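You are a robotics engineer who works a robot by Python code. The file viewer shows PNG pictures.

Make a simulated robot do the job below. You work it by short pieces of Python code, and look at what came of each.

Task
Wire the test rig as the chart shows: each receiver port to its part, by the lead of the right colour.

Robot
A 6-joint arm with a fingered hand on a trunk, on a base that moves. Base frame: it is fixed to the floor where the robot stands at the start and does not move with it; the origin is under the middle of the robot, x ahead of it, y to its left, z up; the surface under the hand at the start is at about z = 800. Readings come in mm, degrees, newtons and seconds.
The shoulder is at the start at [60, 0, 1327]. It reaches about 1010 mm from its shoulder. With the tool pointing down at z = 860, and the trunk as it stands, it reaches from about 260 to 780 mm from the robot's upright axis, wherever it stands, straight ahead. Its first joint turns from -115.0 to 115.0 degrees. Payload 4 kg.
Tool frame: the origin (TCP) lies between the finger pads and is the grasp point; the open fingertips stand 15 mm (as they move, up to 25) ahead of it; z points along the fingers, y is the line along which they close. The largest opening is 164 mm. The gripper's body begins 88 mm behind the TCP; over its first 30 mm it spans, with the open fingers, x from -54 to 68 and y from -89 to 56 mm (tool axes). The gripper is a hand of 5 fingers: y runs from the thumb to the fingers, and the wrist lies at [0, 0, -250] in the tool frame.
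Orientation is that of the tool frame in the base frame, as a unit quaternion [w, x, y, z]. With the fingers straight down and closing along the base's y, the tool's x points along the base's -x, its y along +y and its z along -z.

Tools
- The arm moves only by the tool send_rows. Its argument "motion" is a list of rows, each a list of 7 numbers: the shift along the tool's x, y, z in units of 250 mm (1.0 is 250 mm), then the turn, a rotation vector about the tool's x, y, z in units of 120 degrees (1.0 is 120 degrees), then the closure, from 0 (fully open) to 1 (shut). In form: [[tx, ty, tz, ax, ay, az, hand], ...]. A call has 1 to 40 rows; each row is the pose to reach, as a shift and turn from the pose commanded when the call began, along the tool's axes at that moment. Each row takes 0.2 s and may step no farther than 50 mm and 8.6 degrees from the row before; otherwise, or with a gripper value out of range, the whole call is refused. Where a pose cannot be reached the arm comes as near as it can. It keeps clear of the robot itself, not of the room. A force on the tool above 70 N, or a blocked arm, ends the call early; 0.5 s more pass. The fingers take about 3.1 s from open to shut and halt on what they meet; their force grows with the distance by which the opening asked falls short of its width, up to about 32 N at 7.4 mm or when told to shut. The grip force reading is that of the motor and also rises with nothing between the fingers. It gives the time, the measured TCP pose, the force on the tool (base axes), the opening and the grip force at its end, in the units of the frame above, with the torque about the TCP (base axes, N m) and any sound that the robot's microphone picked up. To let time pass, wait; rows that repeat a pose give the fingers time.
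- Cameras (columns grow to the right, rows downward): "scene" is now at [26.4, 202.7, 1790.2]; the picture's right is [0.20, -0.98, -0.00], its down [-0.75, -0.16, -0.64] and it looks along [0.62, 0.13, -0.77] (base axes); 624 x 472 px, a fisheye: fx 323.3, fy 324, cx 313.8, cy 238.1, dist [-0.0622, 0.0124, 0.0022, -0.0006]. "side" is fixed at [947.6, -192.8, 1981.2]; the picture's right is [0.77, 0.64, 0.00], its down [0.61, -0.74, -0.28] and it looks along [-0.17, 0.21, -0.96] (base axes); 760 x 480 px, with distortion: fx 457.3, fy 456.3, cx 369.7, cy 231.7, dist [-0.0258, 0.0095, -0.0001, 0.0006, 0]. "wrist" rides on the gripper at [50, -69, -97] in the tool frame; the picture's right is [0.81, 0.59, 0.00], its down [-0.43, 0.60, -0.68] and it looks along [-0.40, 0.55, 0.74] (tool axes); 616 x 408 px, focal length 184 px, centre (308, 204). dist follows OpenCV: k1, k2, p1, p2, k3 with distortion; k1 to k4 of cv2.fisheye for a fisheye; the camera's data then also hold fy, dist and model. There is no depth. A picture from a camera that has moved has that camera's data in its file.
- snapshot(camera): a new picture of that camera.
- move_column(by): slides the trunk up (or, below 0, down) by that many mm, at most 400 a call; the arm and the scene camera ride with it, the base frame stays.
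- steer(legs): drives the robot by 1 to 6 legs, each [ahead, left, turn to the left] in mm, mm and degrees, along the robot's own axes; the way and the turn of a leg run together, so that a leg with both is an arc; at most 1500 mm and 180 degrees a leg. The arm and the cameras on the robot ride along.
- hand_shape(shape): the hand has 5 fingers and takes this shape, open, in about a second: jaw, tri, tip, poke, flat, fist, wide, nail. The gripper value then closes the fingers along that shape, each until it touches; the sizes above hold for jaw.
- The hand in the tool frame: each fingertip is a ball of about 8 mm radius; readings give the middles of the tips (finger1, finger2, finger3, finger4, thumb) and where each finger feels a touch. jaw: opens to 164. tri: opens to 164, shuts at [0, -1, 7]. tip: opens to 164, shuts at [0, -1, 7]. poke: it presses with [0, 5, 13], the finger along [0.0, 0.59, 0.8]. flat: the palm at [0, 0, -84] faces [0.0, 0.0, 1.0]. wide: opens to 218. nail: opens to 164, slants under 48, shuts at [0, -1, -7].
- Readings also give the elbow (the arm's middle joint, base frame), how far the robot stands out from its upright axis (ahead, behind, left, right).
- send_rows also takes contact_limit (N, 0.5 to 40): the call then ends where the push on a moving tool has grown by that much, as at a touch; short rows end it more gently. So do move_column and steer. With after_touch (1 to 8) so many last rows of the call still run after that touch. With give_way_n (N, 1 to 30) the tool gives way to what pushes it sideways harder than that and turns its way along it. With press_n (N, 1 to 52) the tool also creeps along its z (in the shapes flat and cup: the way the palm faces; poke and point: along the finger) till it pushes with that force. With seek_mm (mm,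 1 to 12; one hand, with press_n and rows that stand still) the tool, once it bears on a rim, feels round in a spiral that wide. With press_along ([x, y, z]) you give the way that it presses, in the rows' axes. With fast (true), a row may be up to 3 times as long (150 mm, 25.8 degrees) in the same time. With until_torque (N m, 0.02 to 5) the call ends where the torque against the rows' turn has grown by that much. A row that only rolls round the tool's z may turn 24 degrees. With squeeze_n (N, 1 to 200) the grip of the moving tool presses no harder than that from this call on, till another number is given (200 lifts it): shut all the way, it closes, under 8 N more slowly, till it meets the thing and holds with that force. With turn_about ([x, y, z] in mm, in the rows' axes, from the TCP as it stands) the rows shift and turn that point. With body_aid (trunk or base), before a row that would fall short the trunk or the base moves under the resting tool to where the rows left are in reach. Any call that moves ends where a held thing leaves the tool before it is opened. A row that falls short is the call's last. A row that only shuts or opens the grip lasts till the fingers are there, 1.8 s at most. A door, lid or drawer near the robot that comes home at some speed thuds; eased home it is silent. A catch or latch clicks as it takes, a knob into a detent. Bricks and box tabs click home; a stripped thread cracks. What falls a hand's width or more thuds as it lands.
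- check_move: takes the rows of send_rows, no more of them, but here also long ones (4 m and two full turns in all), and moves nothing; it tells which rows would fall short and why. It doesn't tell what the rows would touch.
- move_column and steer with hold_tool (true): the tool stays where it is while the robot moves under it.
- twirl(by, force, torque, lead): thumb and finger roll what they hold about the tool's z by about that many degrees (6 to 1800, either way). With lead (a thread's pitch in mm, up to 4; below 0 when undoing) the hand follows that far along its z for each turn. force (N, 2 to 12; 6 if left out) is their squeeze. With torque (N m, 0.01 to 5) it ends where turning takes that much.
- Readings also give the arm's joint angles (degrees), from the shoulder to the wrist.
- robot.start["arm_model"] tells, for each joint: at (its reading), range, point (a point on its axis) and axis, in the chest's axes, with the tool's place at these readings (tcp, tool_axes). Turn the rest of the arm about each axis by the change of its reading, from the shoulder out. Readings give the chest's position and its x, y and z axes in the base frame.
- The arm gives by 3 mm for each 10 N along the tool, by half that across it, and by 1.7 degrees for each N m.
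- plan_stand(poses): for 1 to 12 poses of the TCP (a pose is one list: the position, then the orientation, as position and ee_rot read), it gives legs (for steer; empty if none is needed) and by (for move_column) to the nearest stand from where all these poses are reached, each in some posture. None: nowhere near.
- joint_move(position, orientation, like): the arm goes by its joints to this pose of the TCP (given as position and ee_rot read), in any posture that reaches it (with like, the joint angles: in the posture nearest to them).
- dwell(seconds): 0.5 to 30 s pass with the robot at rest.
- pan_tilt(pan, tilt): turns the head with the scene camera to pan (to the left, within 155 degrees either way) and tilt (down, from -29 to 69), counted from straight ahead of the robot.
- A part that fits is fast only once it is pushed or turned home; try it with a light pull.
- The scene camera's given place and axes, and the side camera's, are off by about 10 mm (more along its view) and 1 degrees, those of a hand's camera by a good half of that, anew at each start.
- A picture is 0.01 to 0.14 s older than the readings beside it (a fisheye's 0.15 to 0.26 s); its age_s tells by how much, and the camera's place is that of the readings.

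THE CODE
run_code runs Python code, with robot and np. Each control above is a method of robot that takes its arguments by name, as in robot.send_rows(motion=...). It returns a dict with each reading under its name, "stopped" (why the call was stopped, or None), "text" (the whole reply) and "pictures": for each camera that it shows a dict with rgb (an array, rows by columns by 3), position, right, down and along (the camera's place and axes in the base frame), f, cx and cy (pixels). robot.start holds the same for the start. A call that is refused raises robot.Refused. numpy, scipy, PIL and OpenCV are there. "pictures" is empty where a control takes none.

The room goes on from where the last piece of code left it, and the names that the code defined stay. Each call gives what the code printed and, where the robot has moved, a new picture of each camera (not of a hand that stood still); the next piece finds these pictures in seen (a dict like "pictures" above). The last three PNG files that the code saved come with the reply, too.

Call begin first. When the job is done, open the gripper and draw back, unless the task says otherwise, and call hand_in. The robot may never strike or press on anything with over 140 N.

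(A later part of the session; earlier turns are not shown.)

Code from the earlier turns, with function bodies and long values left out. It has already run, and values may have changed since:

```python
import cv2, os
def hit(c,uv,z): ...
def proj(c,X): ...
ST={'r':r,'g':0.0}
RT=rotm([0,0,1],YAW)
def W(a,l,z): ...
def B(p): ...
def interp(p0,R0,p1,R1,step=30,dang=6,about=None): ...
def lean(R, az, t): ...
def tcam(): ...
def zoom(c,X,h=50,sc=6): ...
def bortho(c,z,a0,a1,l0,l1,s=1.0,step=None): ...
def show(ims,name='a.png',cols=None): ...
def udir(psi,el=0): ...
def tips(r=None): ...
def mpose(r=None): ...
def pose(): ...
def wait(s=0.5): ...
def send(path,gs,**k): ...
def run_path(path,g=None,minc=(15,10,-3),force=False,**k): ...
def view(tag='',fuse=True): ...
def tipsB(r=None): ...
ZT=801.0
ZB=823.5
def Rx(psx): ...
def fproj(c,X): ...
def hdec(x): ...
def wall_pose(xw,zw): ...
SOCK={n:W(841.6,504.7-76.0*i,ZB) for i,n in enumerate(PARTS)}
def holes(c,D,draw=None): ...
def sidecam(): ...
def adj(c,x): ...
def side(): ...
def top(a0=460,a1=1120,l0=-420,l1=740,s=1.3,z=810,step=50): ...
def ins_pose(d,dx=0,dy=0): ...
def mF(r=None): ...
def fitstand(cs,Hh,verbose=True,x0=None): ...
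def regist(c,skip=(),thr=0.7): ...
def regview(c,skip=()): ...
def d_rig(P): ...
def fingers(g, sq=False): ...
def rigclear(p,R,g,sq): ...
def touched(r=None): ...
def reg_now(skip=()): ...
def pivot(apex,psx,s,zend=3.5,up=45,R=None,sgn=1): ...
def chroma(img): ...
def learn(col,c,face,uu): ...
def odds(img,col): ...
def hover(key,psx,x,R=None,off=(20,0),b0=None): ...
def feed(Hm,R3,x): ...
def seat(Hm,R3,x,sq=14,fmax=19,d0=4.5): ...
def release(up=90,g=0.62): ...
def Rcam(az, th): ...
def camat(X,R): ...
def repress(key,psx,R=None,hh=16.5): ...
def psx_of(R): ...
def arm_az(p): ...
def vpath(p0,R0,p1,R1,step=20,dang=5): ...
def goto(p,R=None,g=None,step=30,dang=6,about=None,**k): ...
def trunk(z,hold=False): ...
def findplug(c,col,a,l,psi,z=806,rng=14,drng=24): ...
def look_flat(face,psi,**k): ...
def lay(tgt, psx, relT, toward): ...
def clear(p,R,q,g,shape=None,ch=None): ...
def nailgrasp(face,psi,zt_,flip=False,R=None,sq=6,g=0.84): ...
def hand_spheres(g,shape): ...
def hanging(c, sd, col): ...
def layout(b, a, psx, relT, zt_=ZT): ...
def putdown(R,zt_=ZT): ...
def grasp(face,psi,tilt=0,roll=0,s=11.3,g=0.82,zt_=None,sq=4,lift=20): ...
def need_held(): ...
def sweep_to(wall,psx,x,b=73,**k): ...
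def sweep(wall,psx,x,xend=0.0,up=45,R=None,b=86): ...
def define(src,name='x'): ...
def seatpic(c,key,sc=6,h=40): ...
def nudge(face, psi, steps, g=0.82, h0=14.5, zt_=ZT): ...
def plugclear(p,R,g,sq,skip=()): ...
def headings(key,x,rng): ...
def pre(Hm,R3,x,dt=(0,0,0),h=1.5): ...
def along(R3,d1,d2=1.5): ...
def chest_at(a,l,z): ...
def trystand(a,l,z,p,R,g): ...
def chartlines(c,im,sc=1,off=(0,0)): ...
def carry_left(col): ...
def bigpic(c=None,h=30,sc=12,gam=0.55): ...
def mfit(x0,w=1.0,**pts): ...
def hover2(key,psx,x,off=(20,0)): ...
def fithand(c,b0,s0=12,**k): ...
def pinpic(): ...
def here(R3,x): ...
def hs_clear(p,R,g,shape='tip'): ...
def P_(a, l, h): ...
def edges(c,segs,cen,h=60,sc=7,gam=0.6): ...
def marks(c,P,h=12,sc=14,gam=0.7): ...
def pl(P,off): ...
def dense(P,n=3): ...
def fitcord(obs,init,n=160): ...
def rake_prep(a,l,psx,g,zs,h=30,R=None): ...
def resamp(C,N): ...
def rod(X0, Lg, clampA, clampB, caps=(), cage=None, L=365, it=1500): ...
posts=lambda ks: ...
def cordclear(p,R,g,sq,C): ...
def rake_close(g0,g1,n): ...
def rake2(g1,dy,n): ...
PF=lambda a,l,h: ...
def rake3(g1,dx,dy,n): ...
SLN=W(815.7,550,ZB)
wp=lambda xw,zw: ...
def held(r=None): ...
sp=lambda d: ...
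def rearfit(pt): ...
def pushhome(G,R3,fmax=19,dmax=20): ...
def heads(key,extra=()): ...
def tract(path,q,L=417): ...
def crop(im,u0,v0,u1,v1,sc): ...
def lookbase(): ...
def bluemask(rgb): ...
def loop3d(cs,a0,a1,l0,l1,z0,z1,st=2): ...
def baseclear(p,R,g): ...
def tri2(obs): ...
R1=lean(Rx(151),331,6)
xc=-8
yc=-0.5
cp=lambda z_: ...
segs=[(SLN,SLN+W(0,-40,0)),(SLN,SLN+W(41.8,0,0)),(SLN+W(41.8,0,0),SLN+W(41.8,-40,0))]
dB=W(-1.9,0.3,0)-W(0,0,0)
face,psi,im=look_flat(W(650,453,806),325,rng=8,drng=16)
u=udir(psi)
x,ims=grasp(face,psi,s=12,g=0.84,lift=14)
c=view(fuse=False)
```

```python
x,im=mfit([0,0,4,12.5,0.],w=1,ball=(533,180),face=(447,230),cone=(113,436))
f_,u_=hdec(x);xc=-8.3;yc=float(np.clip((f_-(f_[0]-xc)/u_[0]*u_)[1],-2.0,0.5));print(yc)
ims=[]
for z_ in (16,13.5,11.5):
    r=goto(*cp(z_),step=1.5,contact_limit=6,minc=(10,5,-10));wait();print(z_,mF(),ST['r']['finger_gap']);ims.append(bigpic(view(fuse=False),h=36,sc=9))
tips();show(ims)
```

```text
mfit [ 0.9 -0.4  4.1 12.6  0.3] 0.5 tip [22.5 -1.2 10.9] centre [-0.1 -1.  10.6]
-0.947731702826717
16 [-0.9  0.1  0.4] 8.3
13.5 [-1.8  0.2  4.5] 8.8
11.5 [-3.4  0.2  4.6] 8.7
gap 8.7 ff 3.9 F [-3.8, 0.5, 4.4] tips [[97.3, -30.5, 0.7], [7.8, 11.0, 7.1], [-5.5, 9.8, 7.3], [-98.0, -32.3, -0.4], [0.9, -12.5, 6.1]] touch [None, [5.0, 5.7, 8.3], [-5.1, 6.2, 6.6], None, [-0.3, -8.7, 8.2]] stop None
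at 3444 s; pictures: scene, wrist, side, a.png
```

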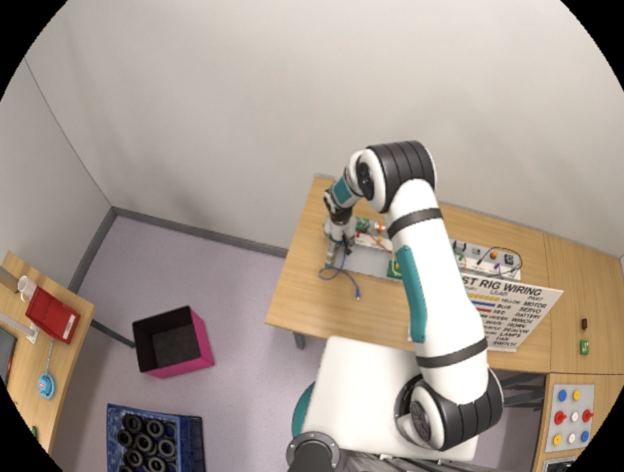

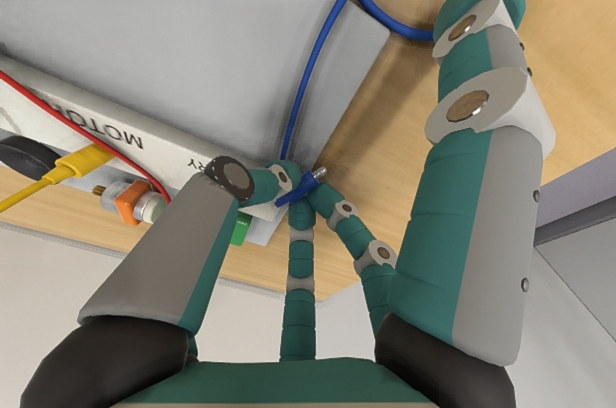

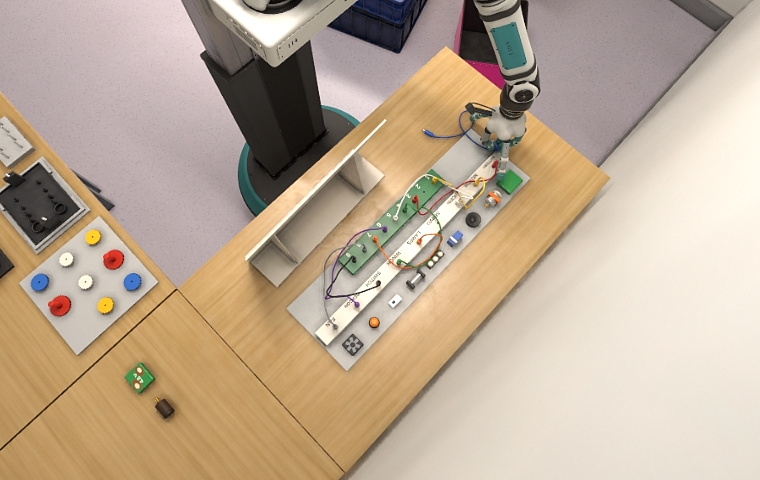

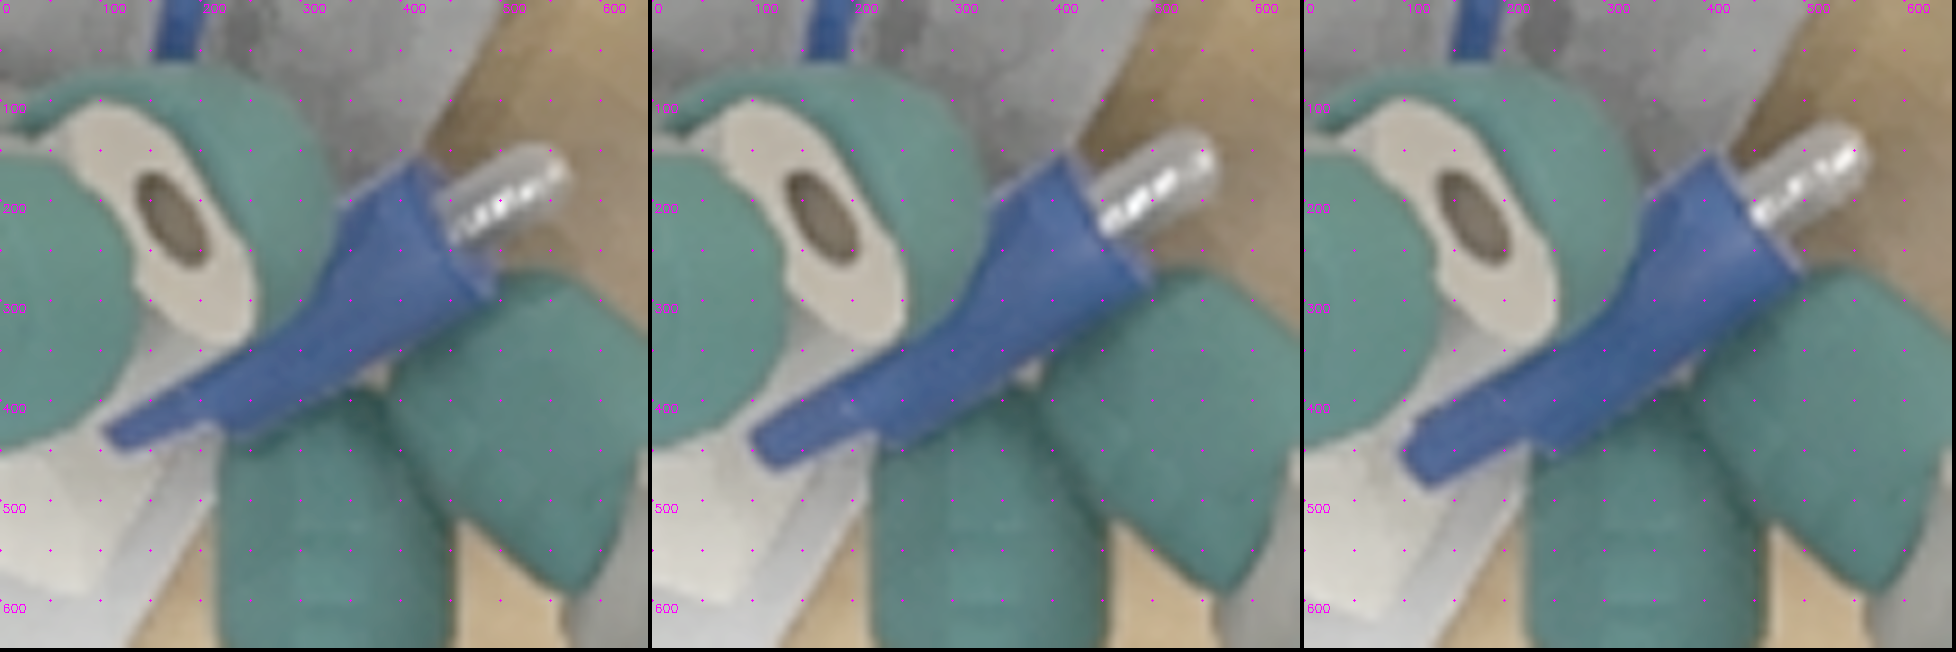

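```python
xc=-9.2;yc=-0.5;ims=[]
for z_ in (9.5,7.5,6):
    r=goto(*cp(z_),step=1.2,contact_limit=6,minc=(10,5,-10));wait();F=mF();print(z_,F,ST['r']['finger_gap']);ims.append(bigpic(view(fuse=False),h=36,sc=9))
    if np.hypot(F[0],F[1])>5.5: break
tips();show(ims)
```

```text
9.5 [-1.5  1.   1.7] 8.6
7.5 [-3.1  0.9  2.3] 8.6
6 [-2.   1.   5.2] 8.6
gap 8.6 ff 3.9 F [-1.6, 1.5, 5.6] tips [[97.3, -30.5, 0.7], [7.1, 9.9, 6.5], [-6.6, 10.5, 5.6], [-98.0, -32.3, -0.4], [0.2, -12.2, 6.0]] touch [None, [5.1, 5.4, 8.1], [-3.3, 5.8, 5.7], None, [-1.0, -8.1, 7.5]] stop None
at 3448 s; pictures: scene, wrist, side, a.png
```

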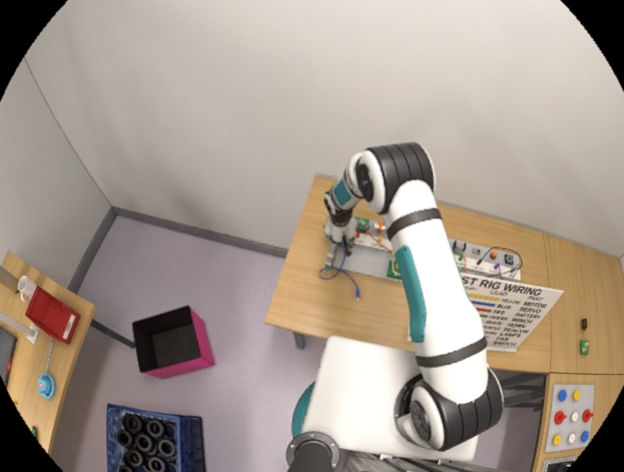

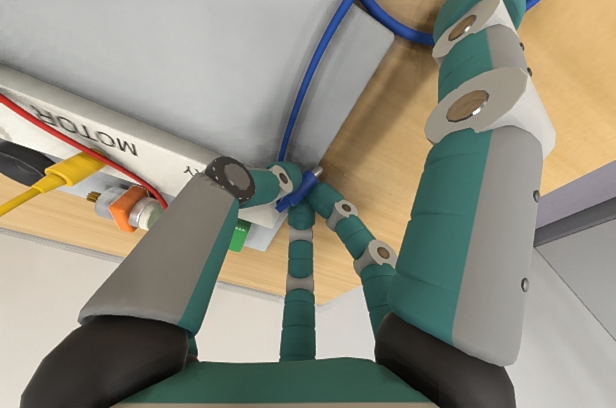

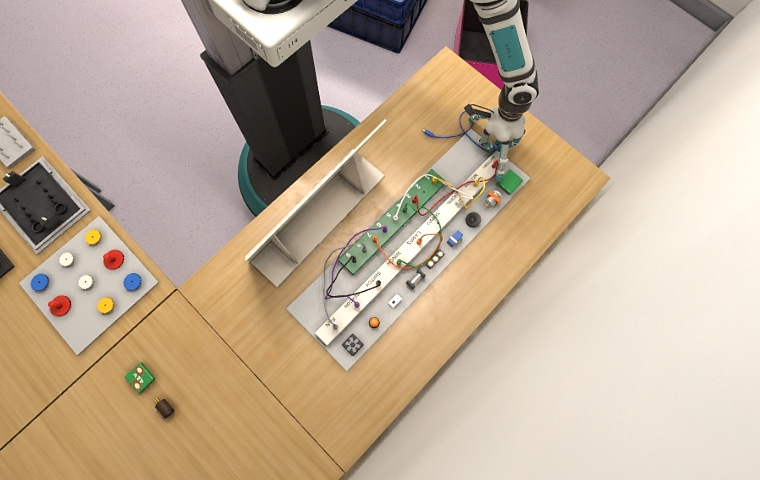

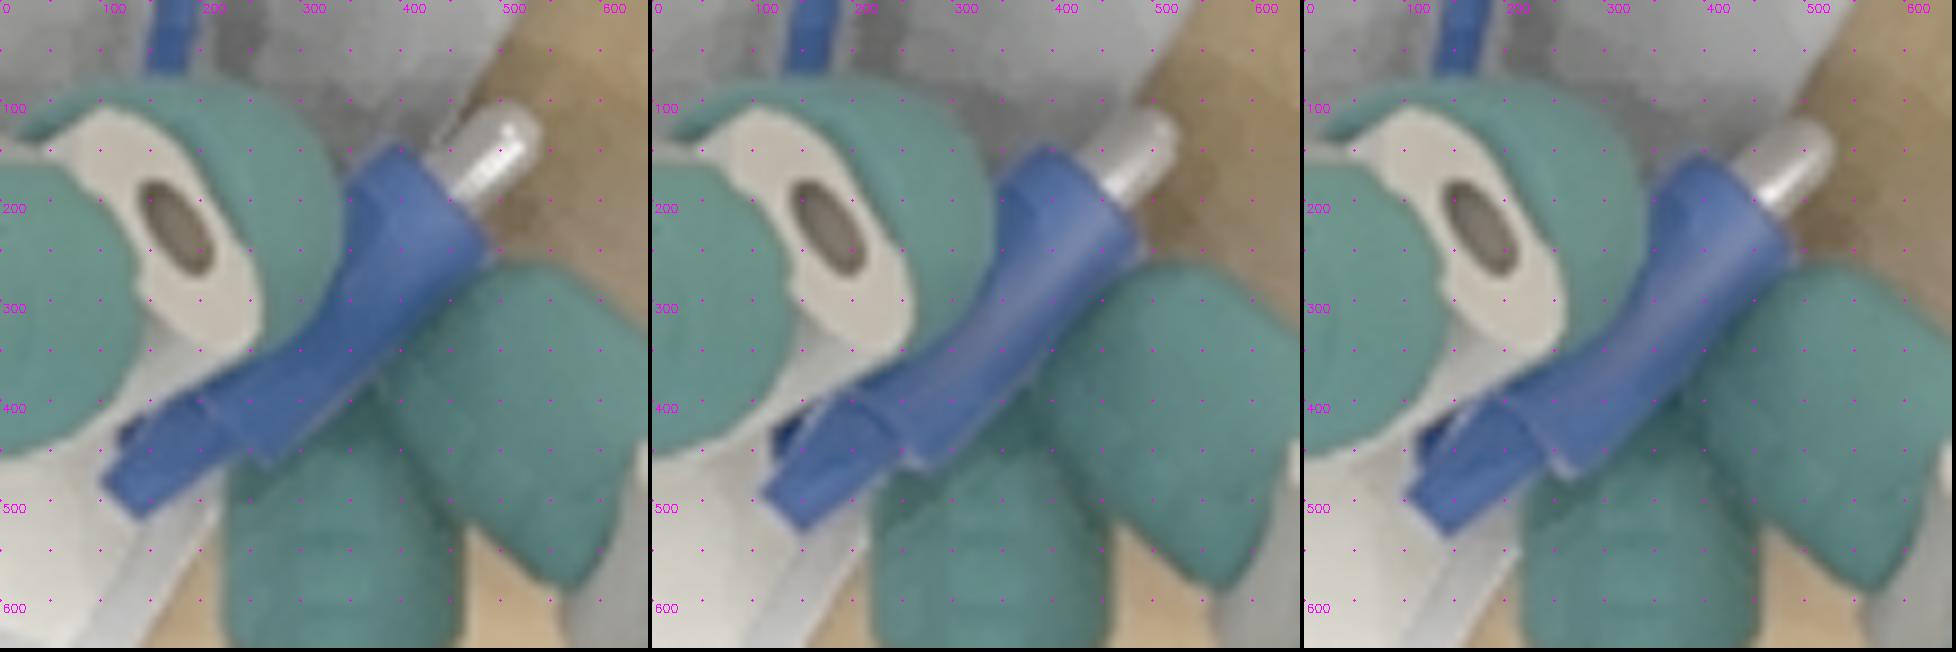

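```python
x,im=mfit([35,0,2,12.5,0.],w=1,ball=(497,150),rear=(230,430),cone=(125,515))
print(R1.T@(SLN+dB-mpose()[0]))
f_,u_=hdec(x);print('pin low',B(mpose()[0]+R1@(f_+7.5*u_))-[0,0,2.5]);print(B(tipsB()@RT.T) if False else tipsB().round(1))
show([im])
```

```text
mfit [39.9  5.5  1.7 14.9  0.6] 8.1 tip [17.9  1.7 23.7] centre [-1.1 -0.7  7.8]
[-8.6 -0.8  7.3]
pin low [794.9 563.3 803.7]
[[706.7 575.4 818.4]
 [805.3 567.2 822.6]
 [817.4 561.2 825.1]
 [875.7 480.2 841.2]
 [800.6 544.6 823.9]]
at 3448 s; pictures: a.png
```

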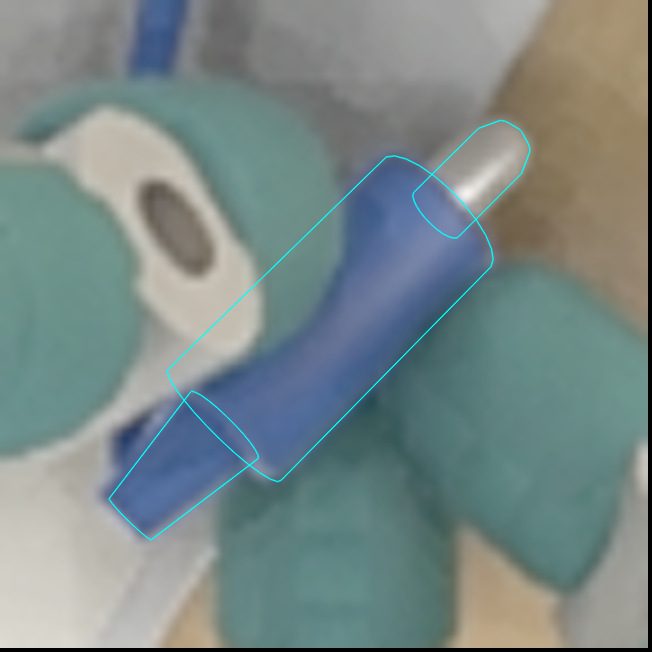

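```python
xc=-10.2;goto(*cp(11),step=2,minc=(10,5,-10));goto(*cp(25),step=5,minc=(10,5,-10));goto(*cp(55),step=10);need_held()
c=view(fuse=False);i0=bigpic(c,h=36,sc=9)
R2=Rx(180);wall=W(857.2,538,ZB);f_,u_=hdec(x);hc=f_+7.5*u_
wp=lambda xw,zw:(wall-R2@np.array([xw,0,zw]),R2)
goto(*wp(hc[0]+7.5,50),step=12,dang=5);goto(*wp(hc[0]+7.5,30),step=6);wait();c=view(fuse=False);tips()
show([i0,bigpic(c,h=36,sc=9),c['rgb']])
```

```text
gap 8.5 ff 3.9 F [-0.9, 0.7, -0.1] tips [[97.3, -30.5, 0.7], [7.1, 9.9, 6.5], [-7.4, 10.2, 7.5], [-98.0, -32.3, -0.4], [0.2, -12.2, 6.0]] touch [None, [4.2, 6.4, 8.1], [-3.9, 5.7, 6.4], None, [0.0, -7.5, 7.6]] stop None
at 3457 s; pictures: scene, wrist, side, a.png
```

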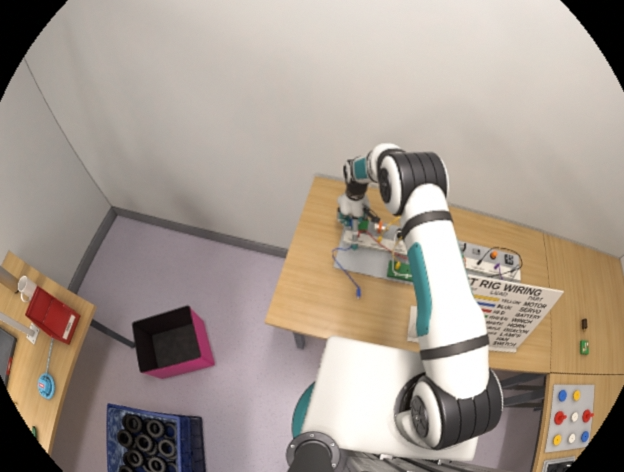

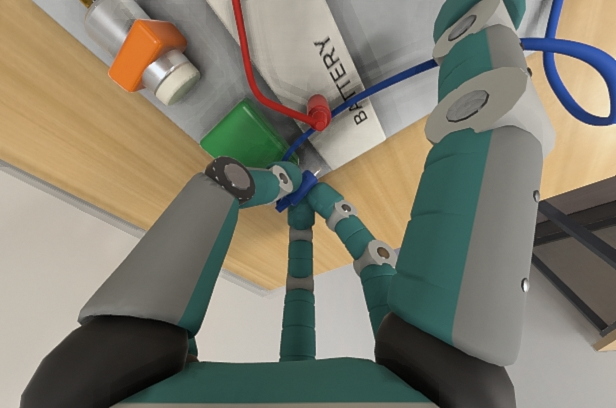

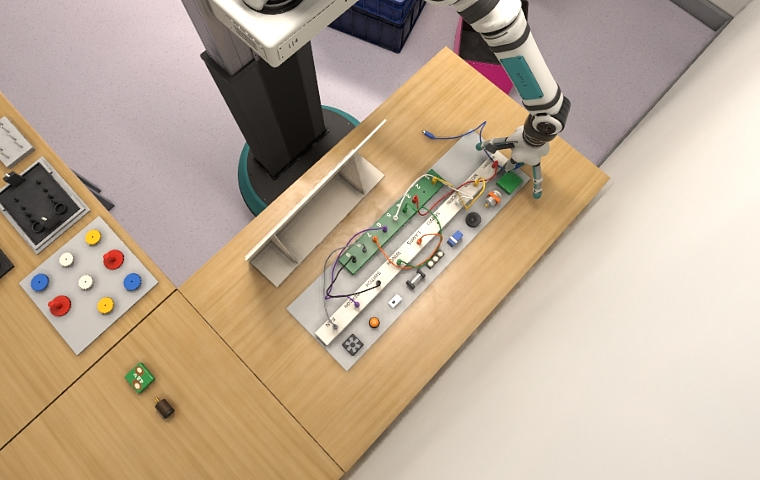

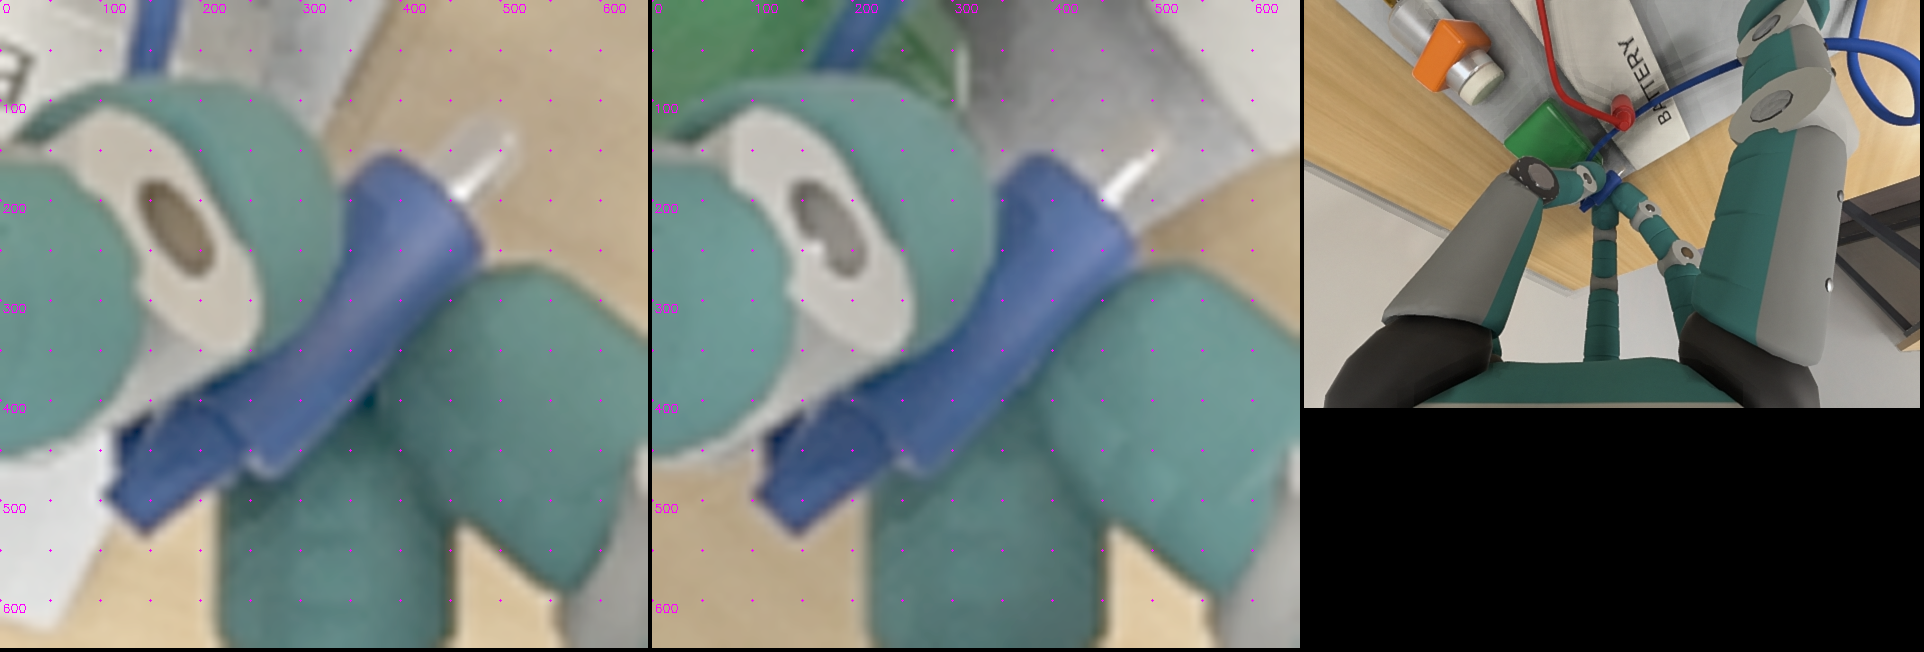

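```python
cen=f_-x[3]*u_;L=x[3]+7.5;b=64
x0=hc[0]+5.5;z0=float(np.clip(hc[2]-2.5,17.6,21));xend=float(cen[0]+L*np.cos(np.radians(b))+2.5);zf=6.5+L*np.sin(np.radians(b))-2.5
print(x0,z0,xend,zf,rigclear(*wp(x0,z0),1,True))
goto(*wp(x0,z0),step=2.5,contact_limit=3);wait();print(mF());ims=[bigpic(view(fuse=False),h=36,sc=9)]
mid=wp((x0+xend)/2-1,z0+0.3*(zf-z0));r=run_path(interp(*wp(x0,z0),*mid,step=1.3),contact_limit=6,minc=(10,5,-10));wait();print(mF(),r['stopped']);ims.append(bigpic(view(fuse=False),h=36,sc=9))
r=run_path(interp(*mid,*wp(xend,zf),step=1.3),contact_limit=6,minc=(10,5,-10));wait();print(mF(),r['stopped'])
goto(*wp(xend+2.5,zf+1),step=2);wait();ims.append(bigpic(view(fuse=False),h=36,sc=9));tips();show(ims)
```

```text
21.462825547997205 19.624379884017106 11.187001090388584 24.106184422323665 [ 3.6 23.2]
[-0.2  0.4 -0.4]
[ 0.7 -0.4 -0.1] None
[0.6 0.2 0.2] None
gap 8.3 ff 4.2 F [-0.2, -0.7, -0.8] tips [[97.3, -30.5, 0.7], [7.1, 7.6, 5.0], [-7.4, 10.2, 7.5], [-98.0, -32.3, -0.4], [0.2, -12.2, 6.0]] touch [None, [2.4, 6.1, 7.5], [-4.8, 4.6, 6.0], None, [-1.3, -6.7, 6.9]] stop None
at 3465 s; pictures: scene, wrist, side, a.png
```

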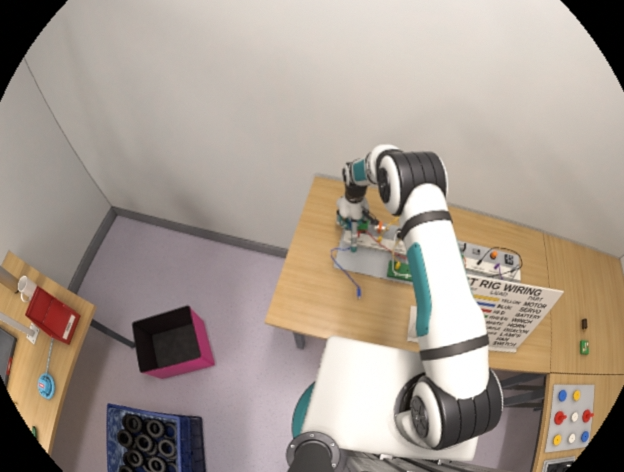

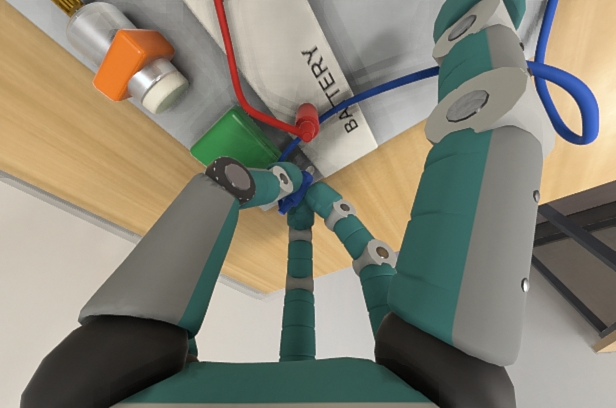

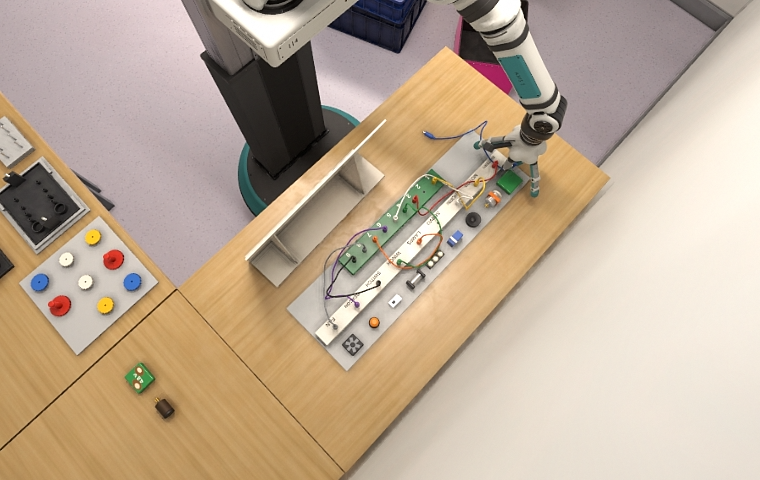

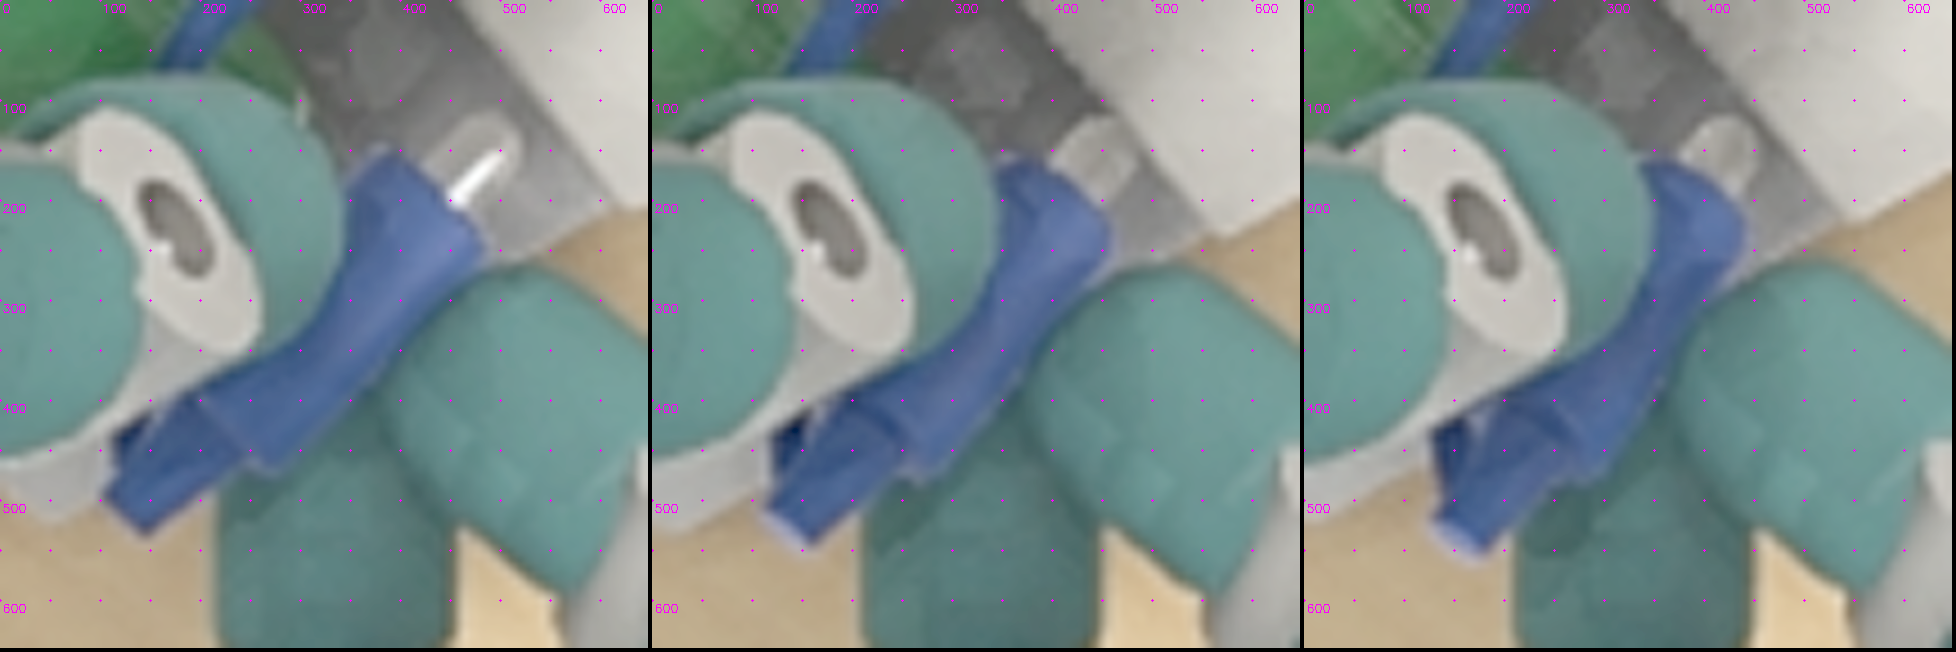

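```python
x,im=mfit([58,0,2,14.5,0.5],w=1,ball=(418,148),rear=(236,440),cone=(158,535));show([im])
```

```text
mfit [58.5  3.1  3.  15.   0.3] 8.2 tip [10.5  0.4 29.4] centre [-2.5 -1.   8.1]
at 3465 s; pictures: a.png
```

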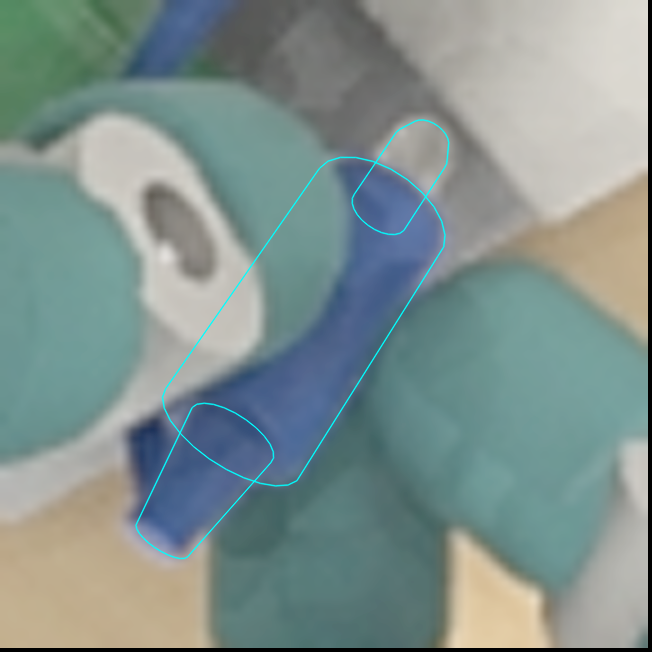

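```python
goto(*wp(xend+3,45),step=6);goto(W(850,540,905),Rx(165),step=12,dang=5)
goto(W(800,470,942),Rx(115),step=14,dang=6.5);need_held()
R3=Rx(88);H=SOCK['SERVO'];f_,u_=hdec(x);hc=f_+7.5*u_
goto(W(815,300,940),R3,step=16,dang=5);need_held()
goto(H+[0,0,30]-R3@(hc+[12,0,0]),R3,step=10);wait();c=view();tips()
im,off=zoom(c,H,40,8);im=np.clip(255*(im/255.)**0.6,0,255).astype(np.uint8);q=(proj(c,H[None])[0]-off+0.5)*8-0.5;cv2.drawMarker(im,(int(q[0]),int(q[1])),(255,0,0),cv2.MARKER_CROSS,12,1)
show([bigpic(c,h=36,sc=9),im,top(560,940,200,640,s=1.3,z=806)])
```

```text
gap 8.3 ff 4.3 F [0.2, 0.0, 0.8] tips [[97.3, -30.5, 0.7], [7.1, 7.6, 5.0], [-7.4, 10.2, 7.5], [-98.0, -32.3, -0.4], [0.2, -12.2, 6.0]] touch [None, [2.1, 6.6, 7.8], [-4.4, 5.0, 6.0], None, [-1.0, -6.8, 6.5]] stop None
at 3474 s; pictures: scene, wrist, side, a.png
```

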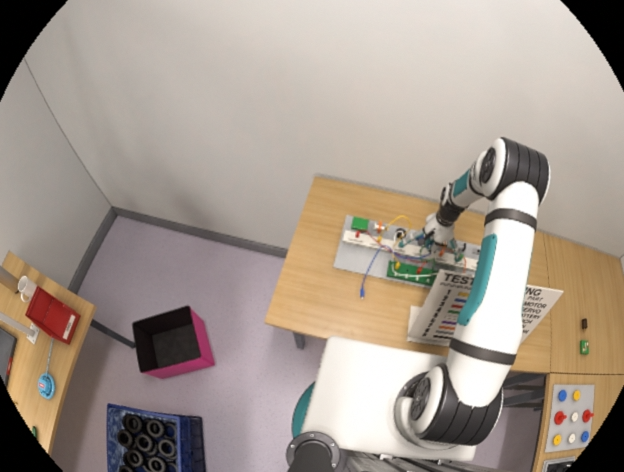

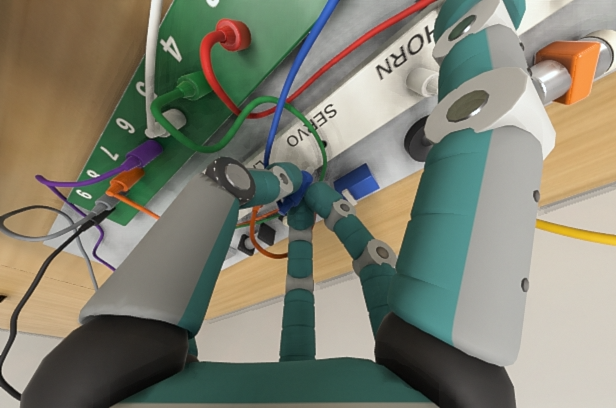

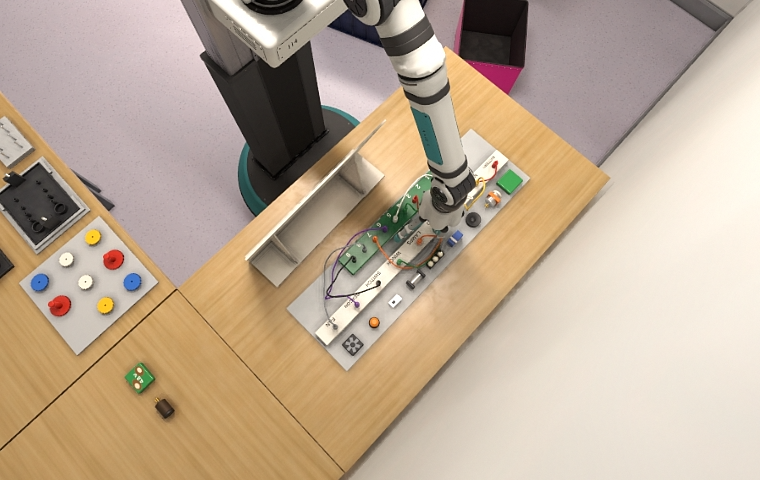

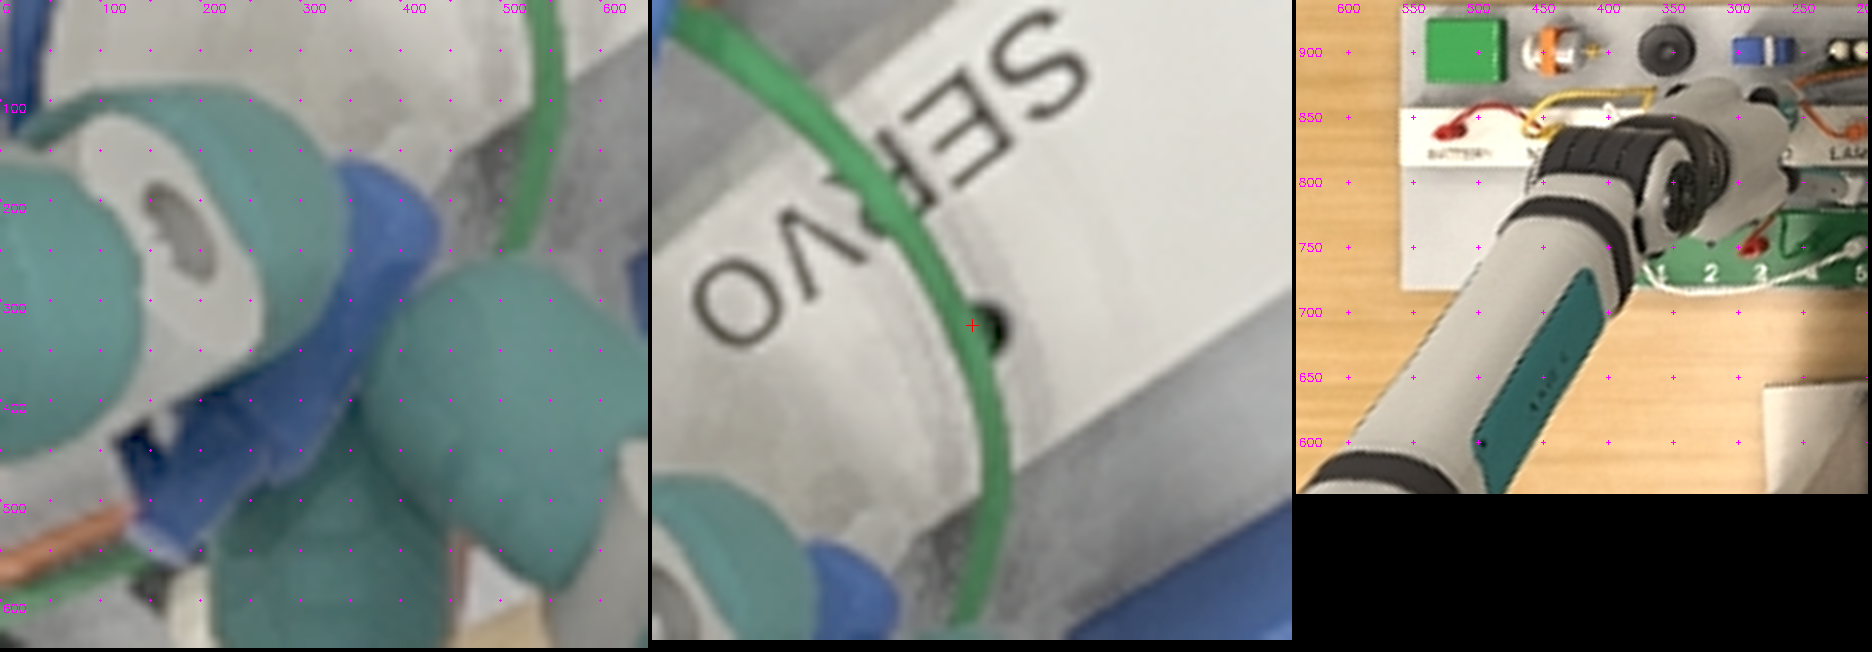

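```python
x,im=mfit(x,w=1,ball=(412,150),rear=(238,447),cone=(160,548))
Hm=hit(c,np.array(off)+(np.array([978-652,329.])+0.5)/8-0.5,ZB);print(B(Hm))
f_,u_=hdec(x);hc=f_+7.5*u_
bp=lambda dx,h,dy=0:(Hm+[0,0,h+2.5]-R3@(hc+[-dx,-dy,0]),R3)   # ball dx (tool x) from the hole, h above the top
def pic(hh=26,sc=10):
    c_=view(fuse=False);ct=tcam();im,_=zoom(ct|{'rgb':c_['rgb']},hc,hh,sc);return np.clip(255*(im/255.)**0.6,0,255).astype(np.uint8)
goto(*bp(16,24),step=6);goto(*bp(16,6),step=4);r=goto(*bp(16,1.5),step=1.5,contact_limit=2);wait();print(mF());ims=[pic()]
goto(*bp(7,1.2),step=1.5);wait();ims.append(pic());print(mF())
goto(*bp(0,1.2),step=1.2);wait();ims.append(pic());print(mF())
show(ims)
```

```text
mfit [59.   1.9  2.7 14.4  0.4] 7.6 tip [10.2 -0.1 28.8] centre [-2.3 -0.9  7.9]
[842.3 277.  823.5]
[-0.3  0.1  0.5]
[-0.1  0.1 -0.1]
[-0.4  0.  -0.2]
at 3483 s; pictures: scene, wrist, side, a.png
```

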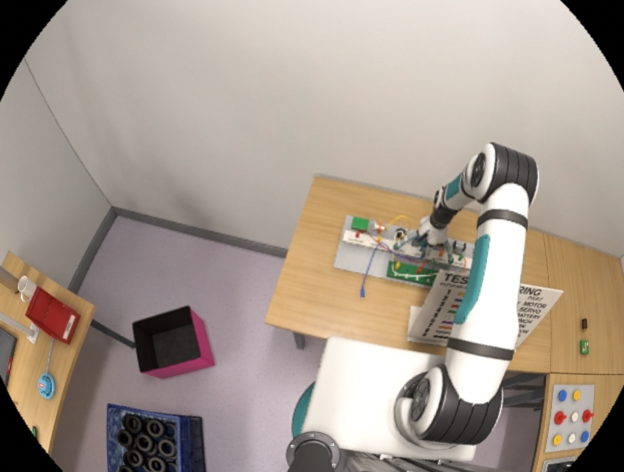

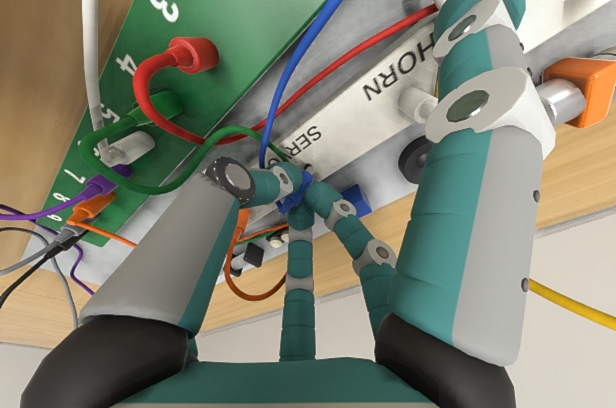

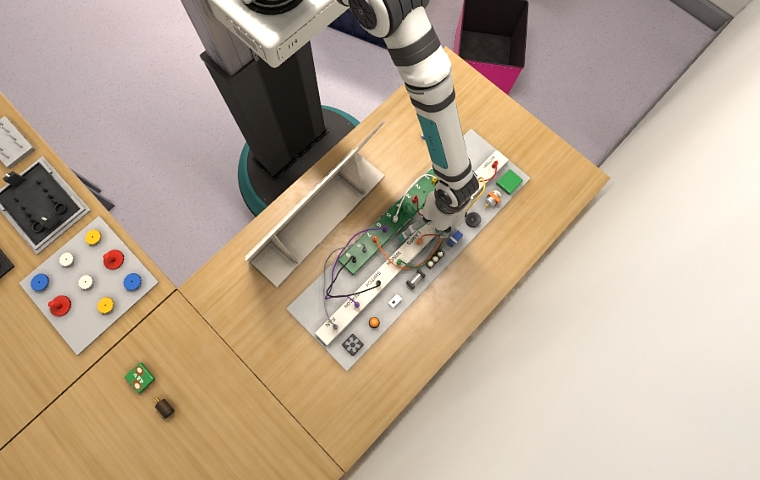

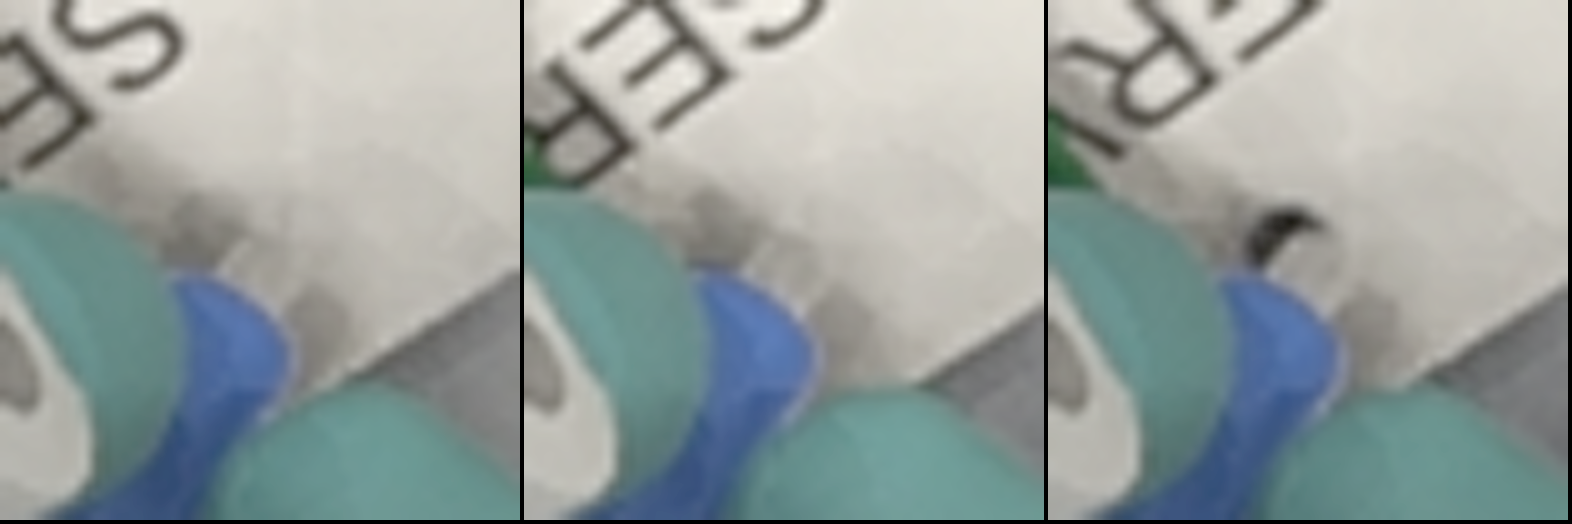

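```python
p=pose()[0];goto(p+R3@np.array([-2.05,-0.85,0]),R3,step=0.8);wait();ims=[pic(18,14)]
ims.append(along(R3,(0,0,2.5),d2=0.3));ims.append(along(R3,(0.3,0,1.5),d2=0.3));tips()
show(ims)
```

```text
fed [ 0.4 -0.1  0.3] None
fed [ 0.4 -1.2  2.4] None
gap 8.4 ff 4.2 F [-0.2, -1.0, 1.9] tips [[97.3, -30.5, 0.7], [7.1, 7.6, 5.0], [-7.4, 10.2, 7.5], [-98.0, -32.3, -0.4], [0.2, -12.2, 6.0]] touch [None, [1.7, 5.2, 7.7], [-5.1, 4.9, 5.3], None, [-0.6, -7.0, 5.8]] stop None
at 3488 s; pictures: scene, wrist, side, a.png
```

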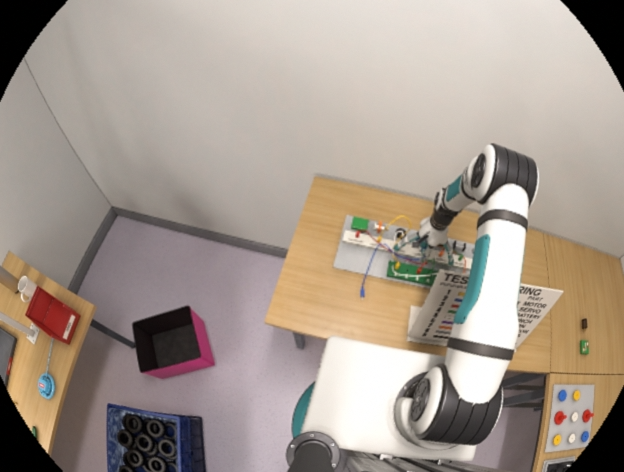

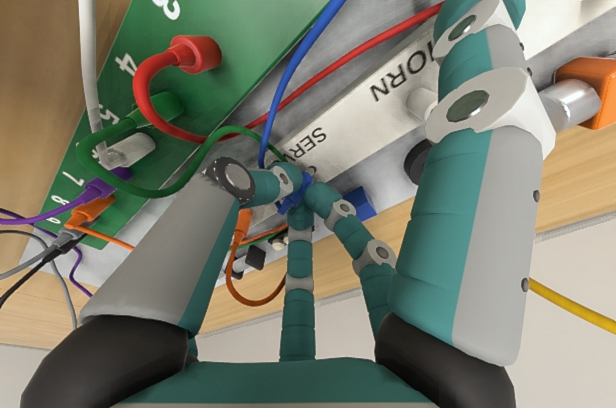

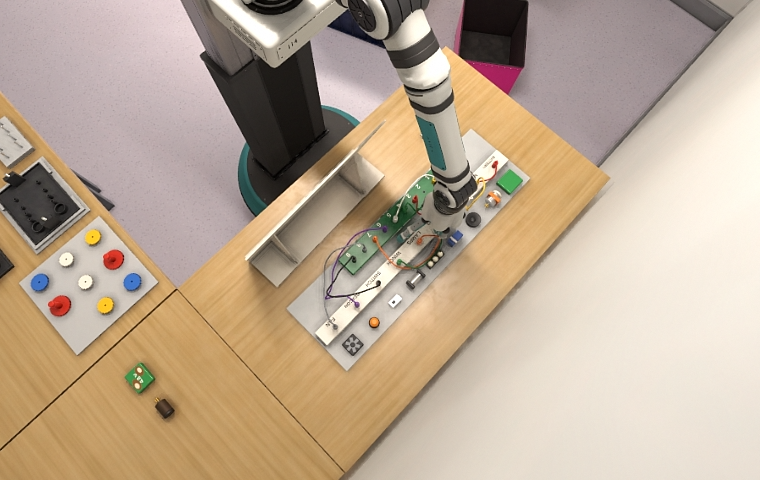

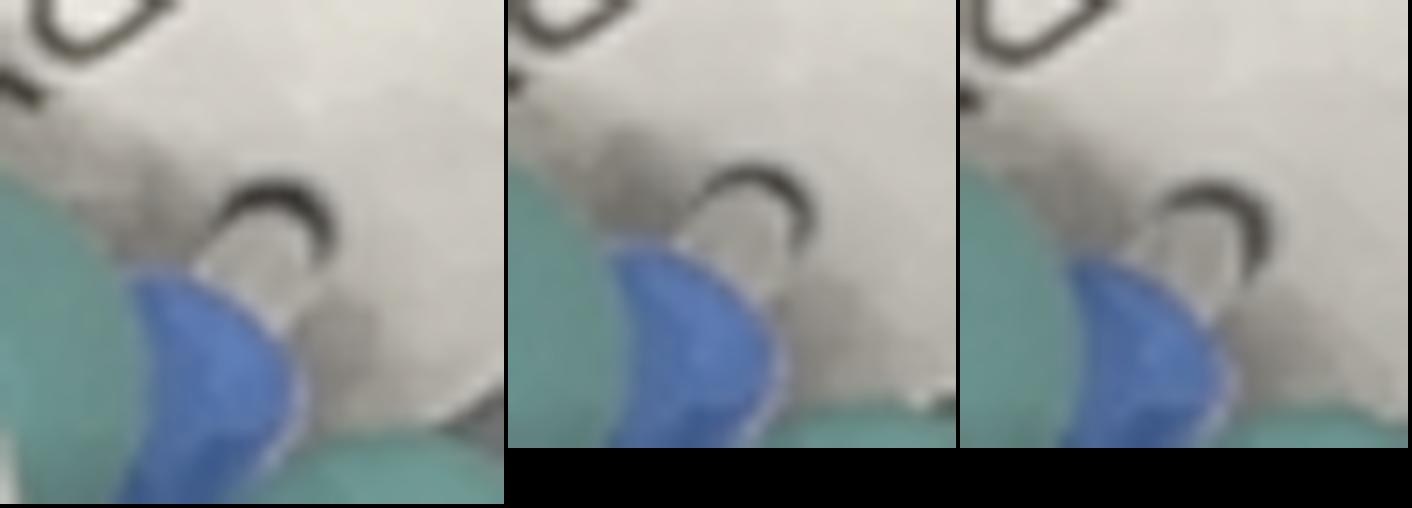

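```python
f_,u_=hdec(x);cen=f_-x[3]*u_;Lb=x[3]+7.5;p0=pose()[0];ballW=p0+R3@(f_+7.5*u_);print(B(ballW),B(Hm))
Hh=ballW+R3@np.array([0.6,0,0]);Hh[2]=ZB
ims=[]
for b_,sink in ((69,0.4),(79,0.9),(89,1.6)):
    uu=np.array([np.cos(np.radians(b_)),0,np.sin(np.radians(b_))]);t=(b_-59)/30
    q=ballW+(Hh-ballW)*[t,t,0]-[0,0,sink]-R3@(cen+Lb*uu+[0,(1-t)*Lb*u_[1],0])
    r=send(interp(*pose(),q,R3,step=0.8),1.0,contact_limit=5);wait();print(b_,mF(),r['stopped'],ST['r']['finger_gap']);ims.append(bigpic(view(fuse=False),h=36,sc=9))
tips();show(ims)
```

```text
[841.3 275.3 822.6] [842.3 277.  823.5]
69 [-0.4 -1.5  2. ] None 8.4
79 [ 0.1 -0.9  0.9] None 8.4
89 [ 0.4 -1.4  2.2] None 8.3
gap 8.3 ff 3.9 F [-0.3, -1.2, 1.7] tips [[97.3, -30.5, 0.7], [5.2, 7.7, 6.1], [-8.3, 10.4, 7.2], [-98.0, -32.3, -0.4], [-0.3, -11.4, 5.9]] touch [None, None, [-5.5, 5.1, 7.4], None, [0.2, -6.4, 6.0]] stop None
at 3493 s; pictures: scene, wrist, side, a.png
```

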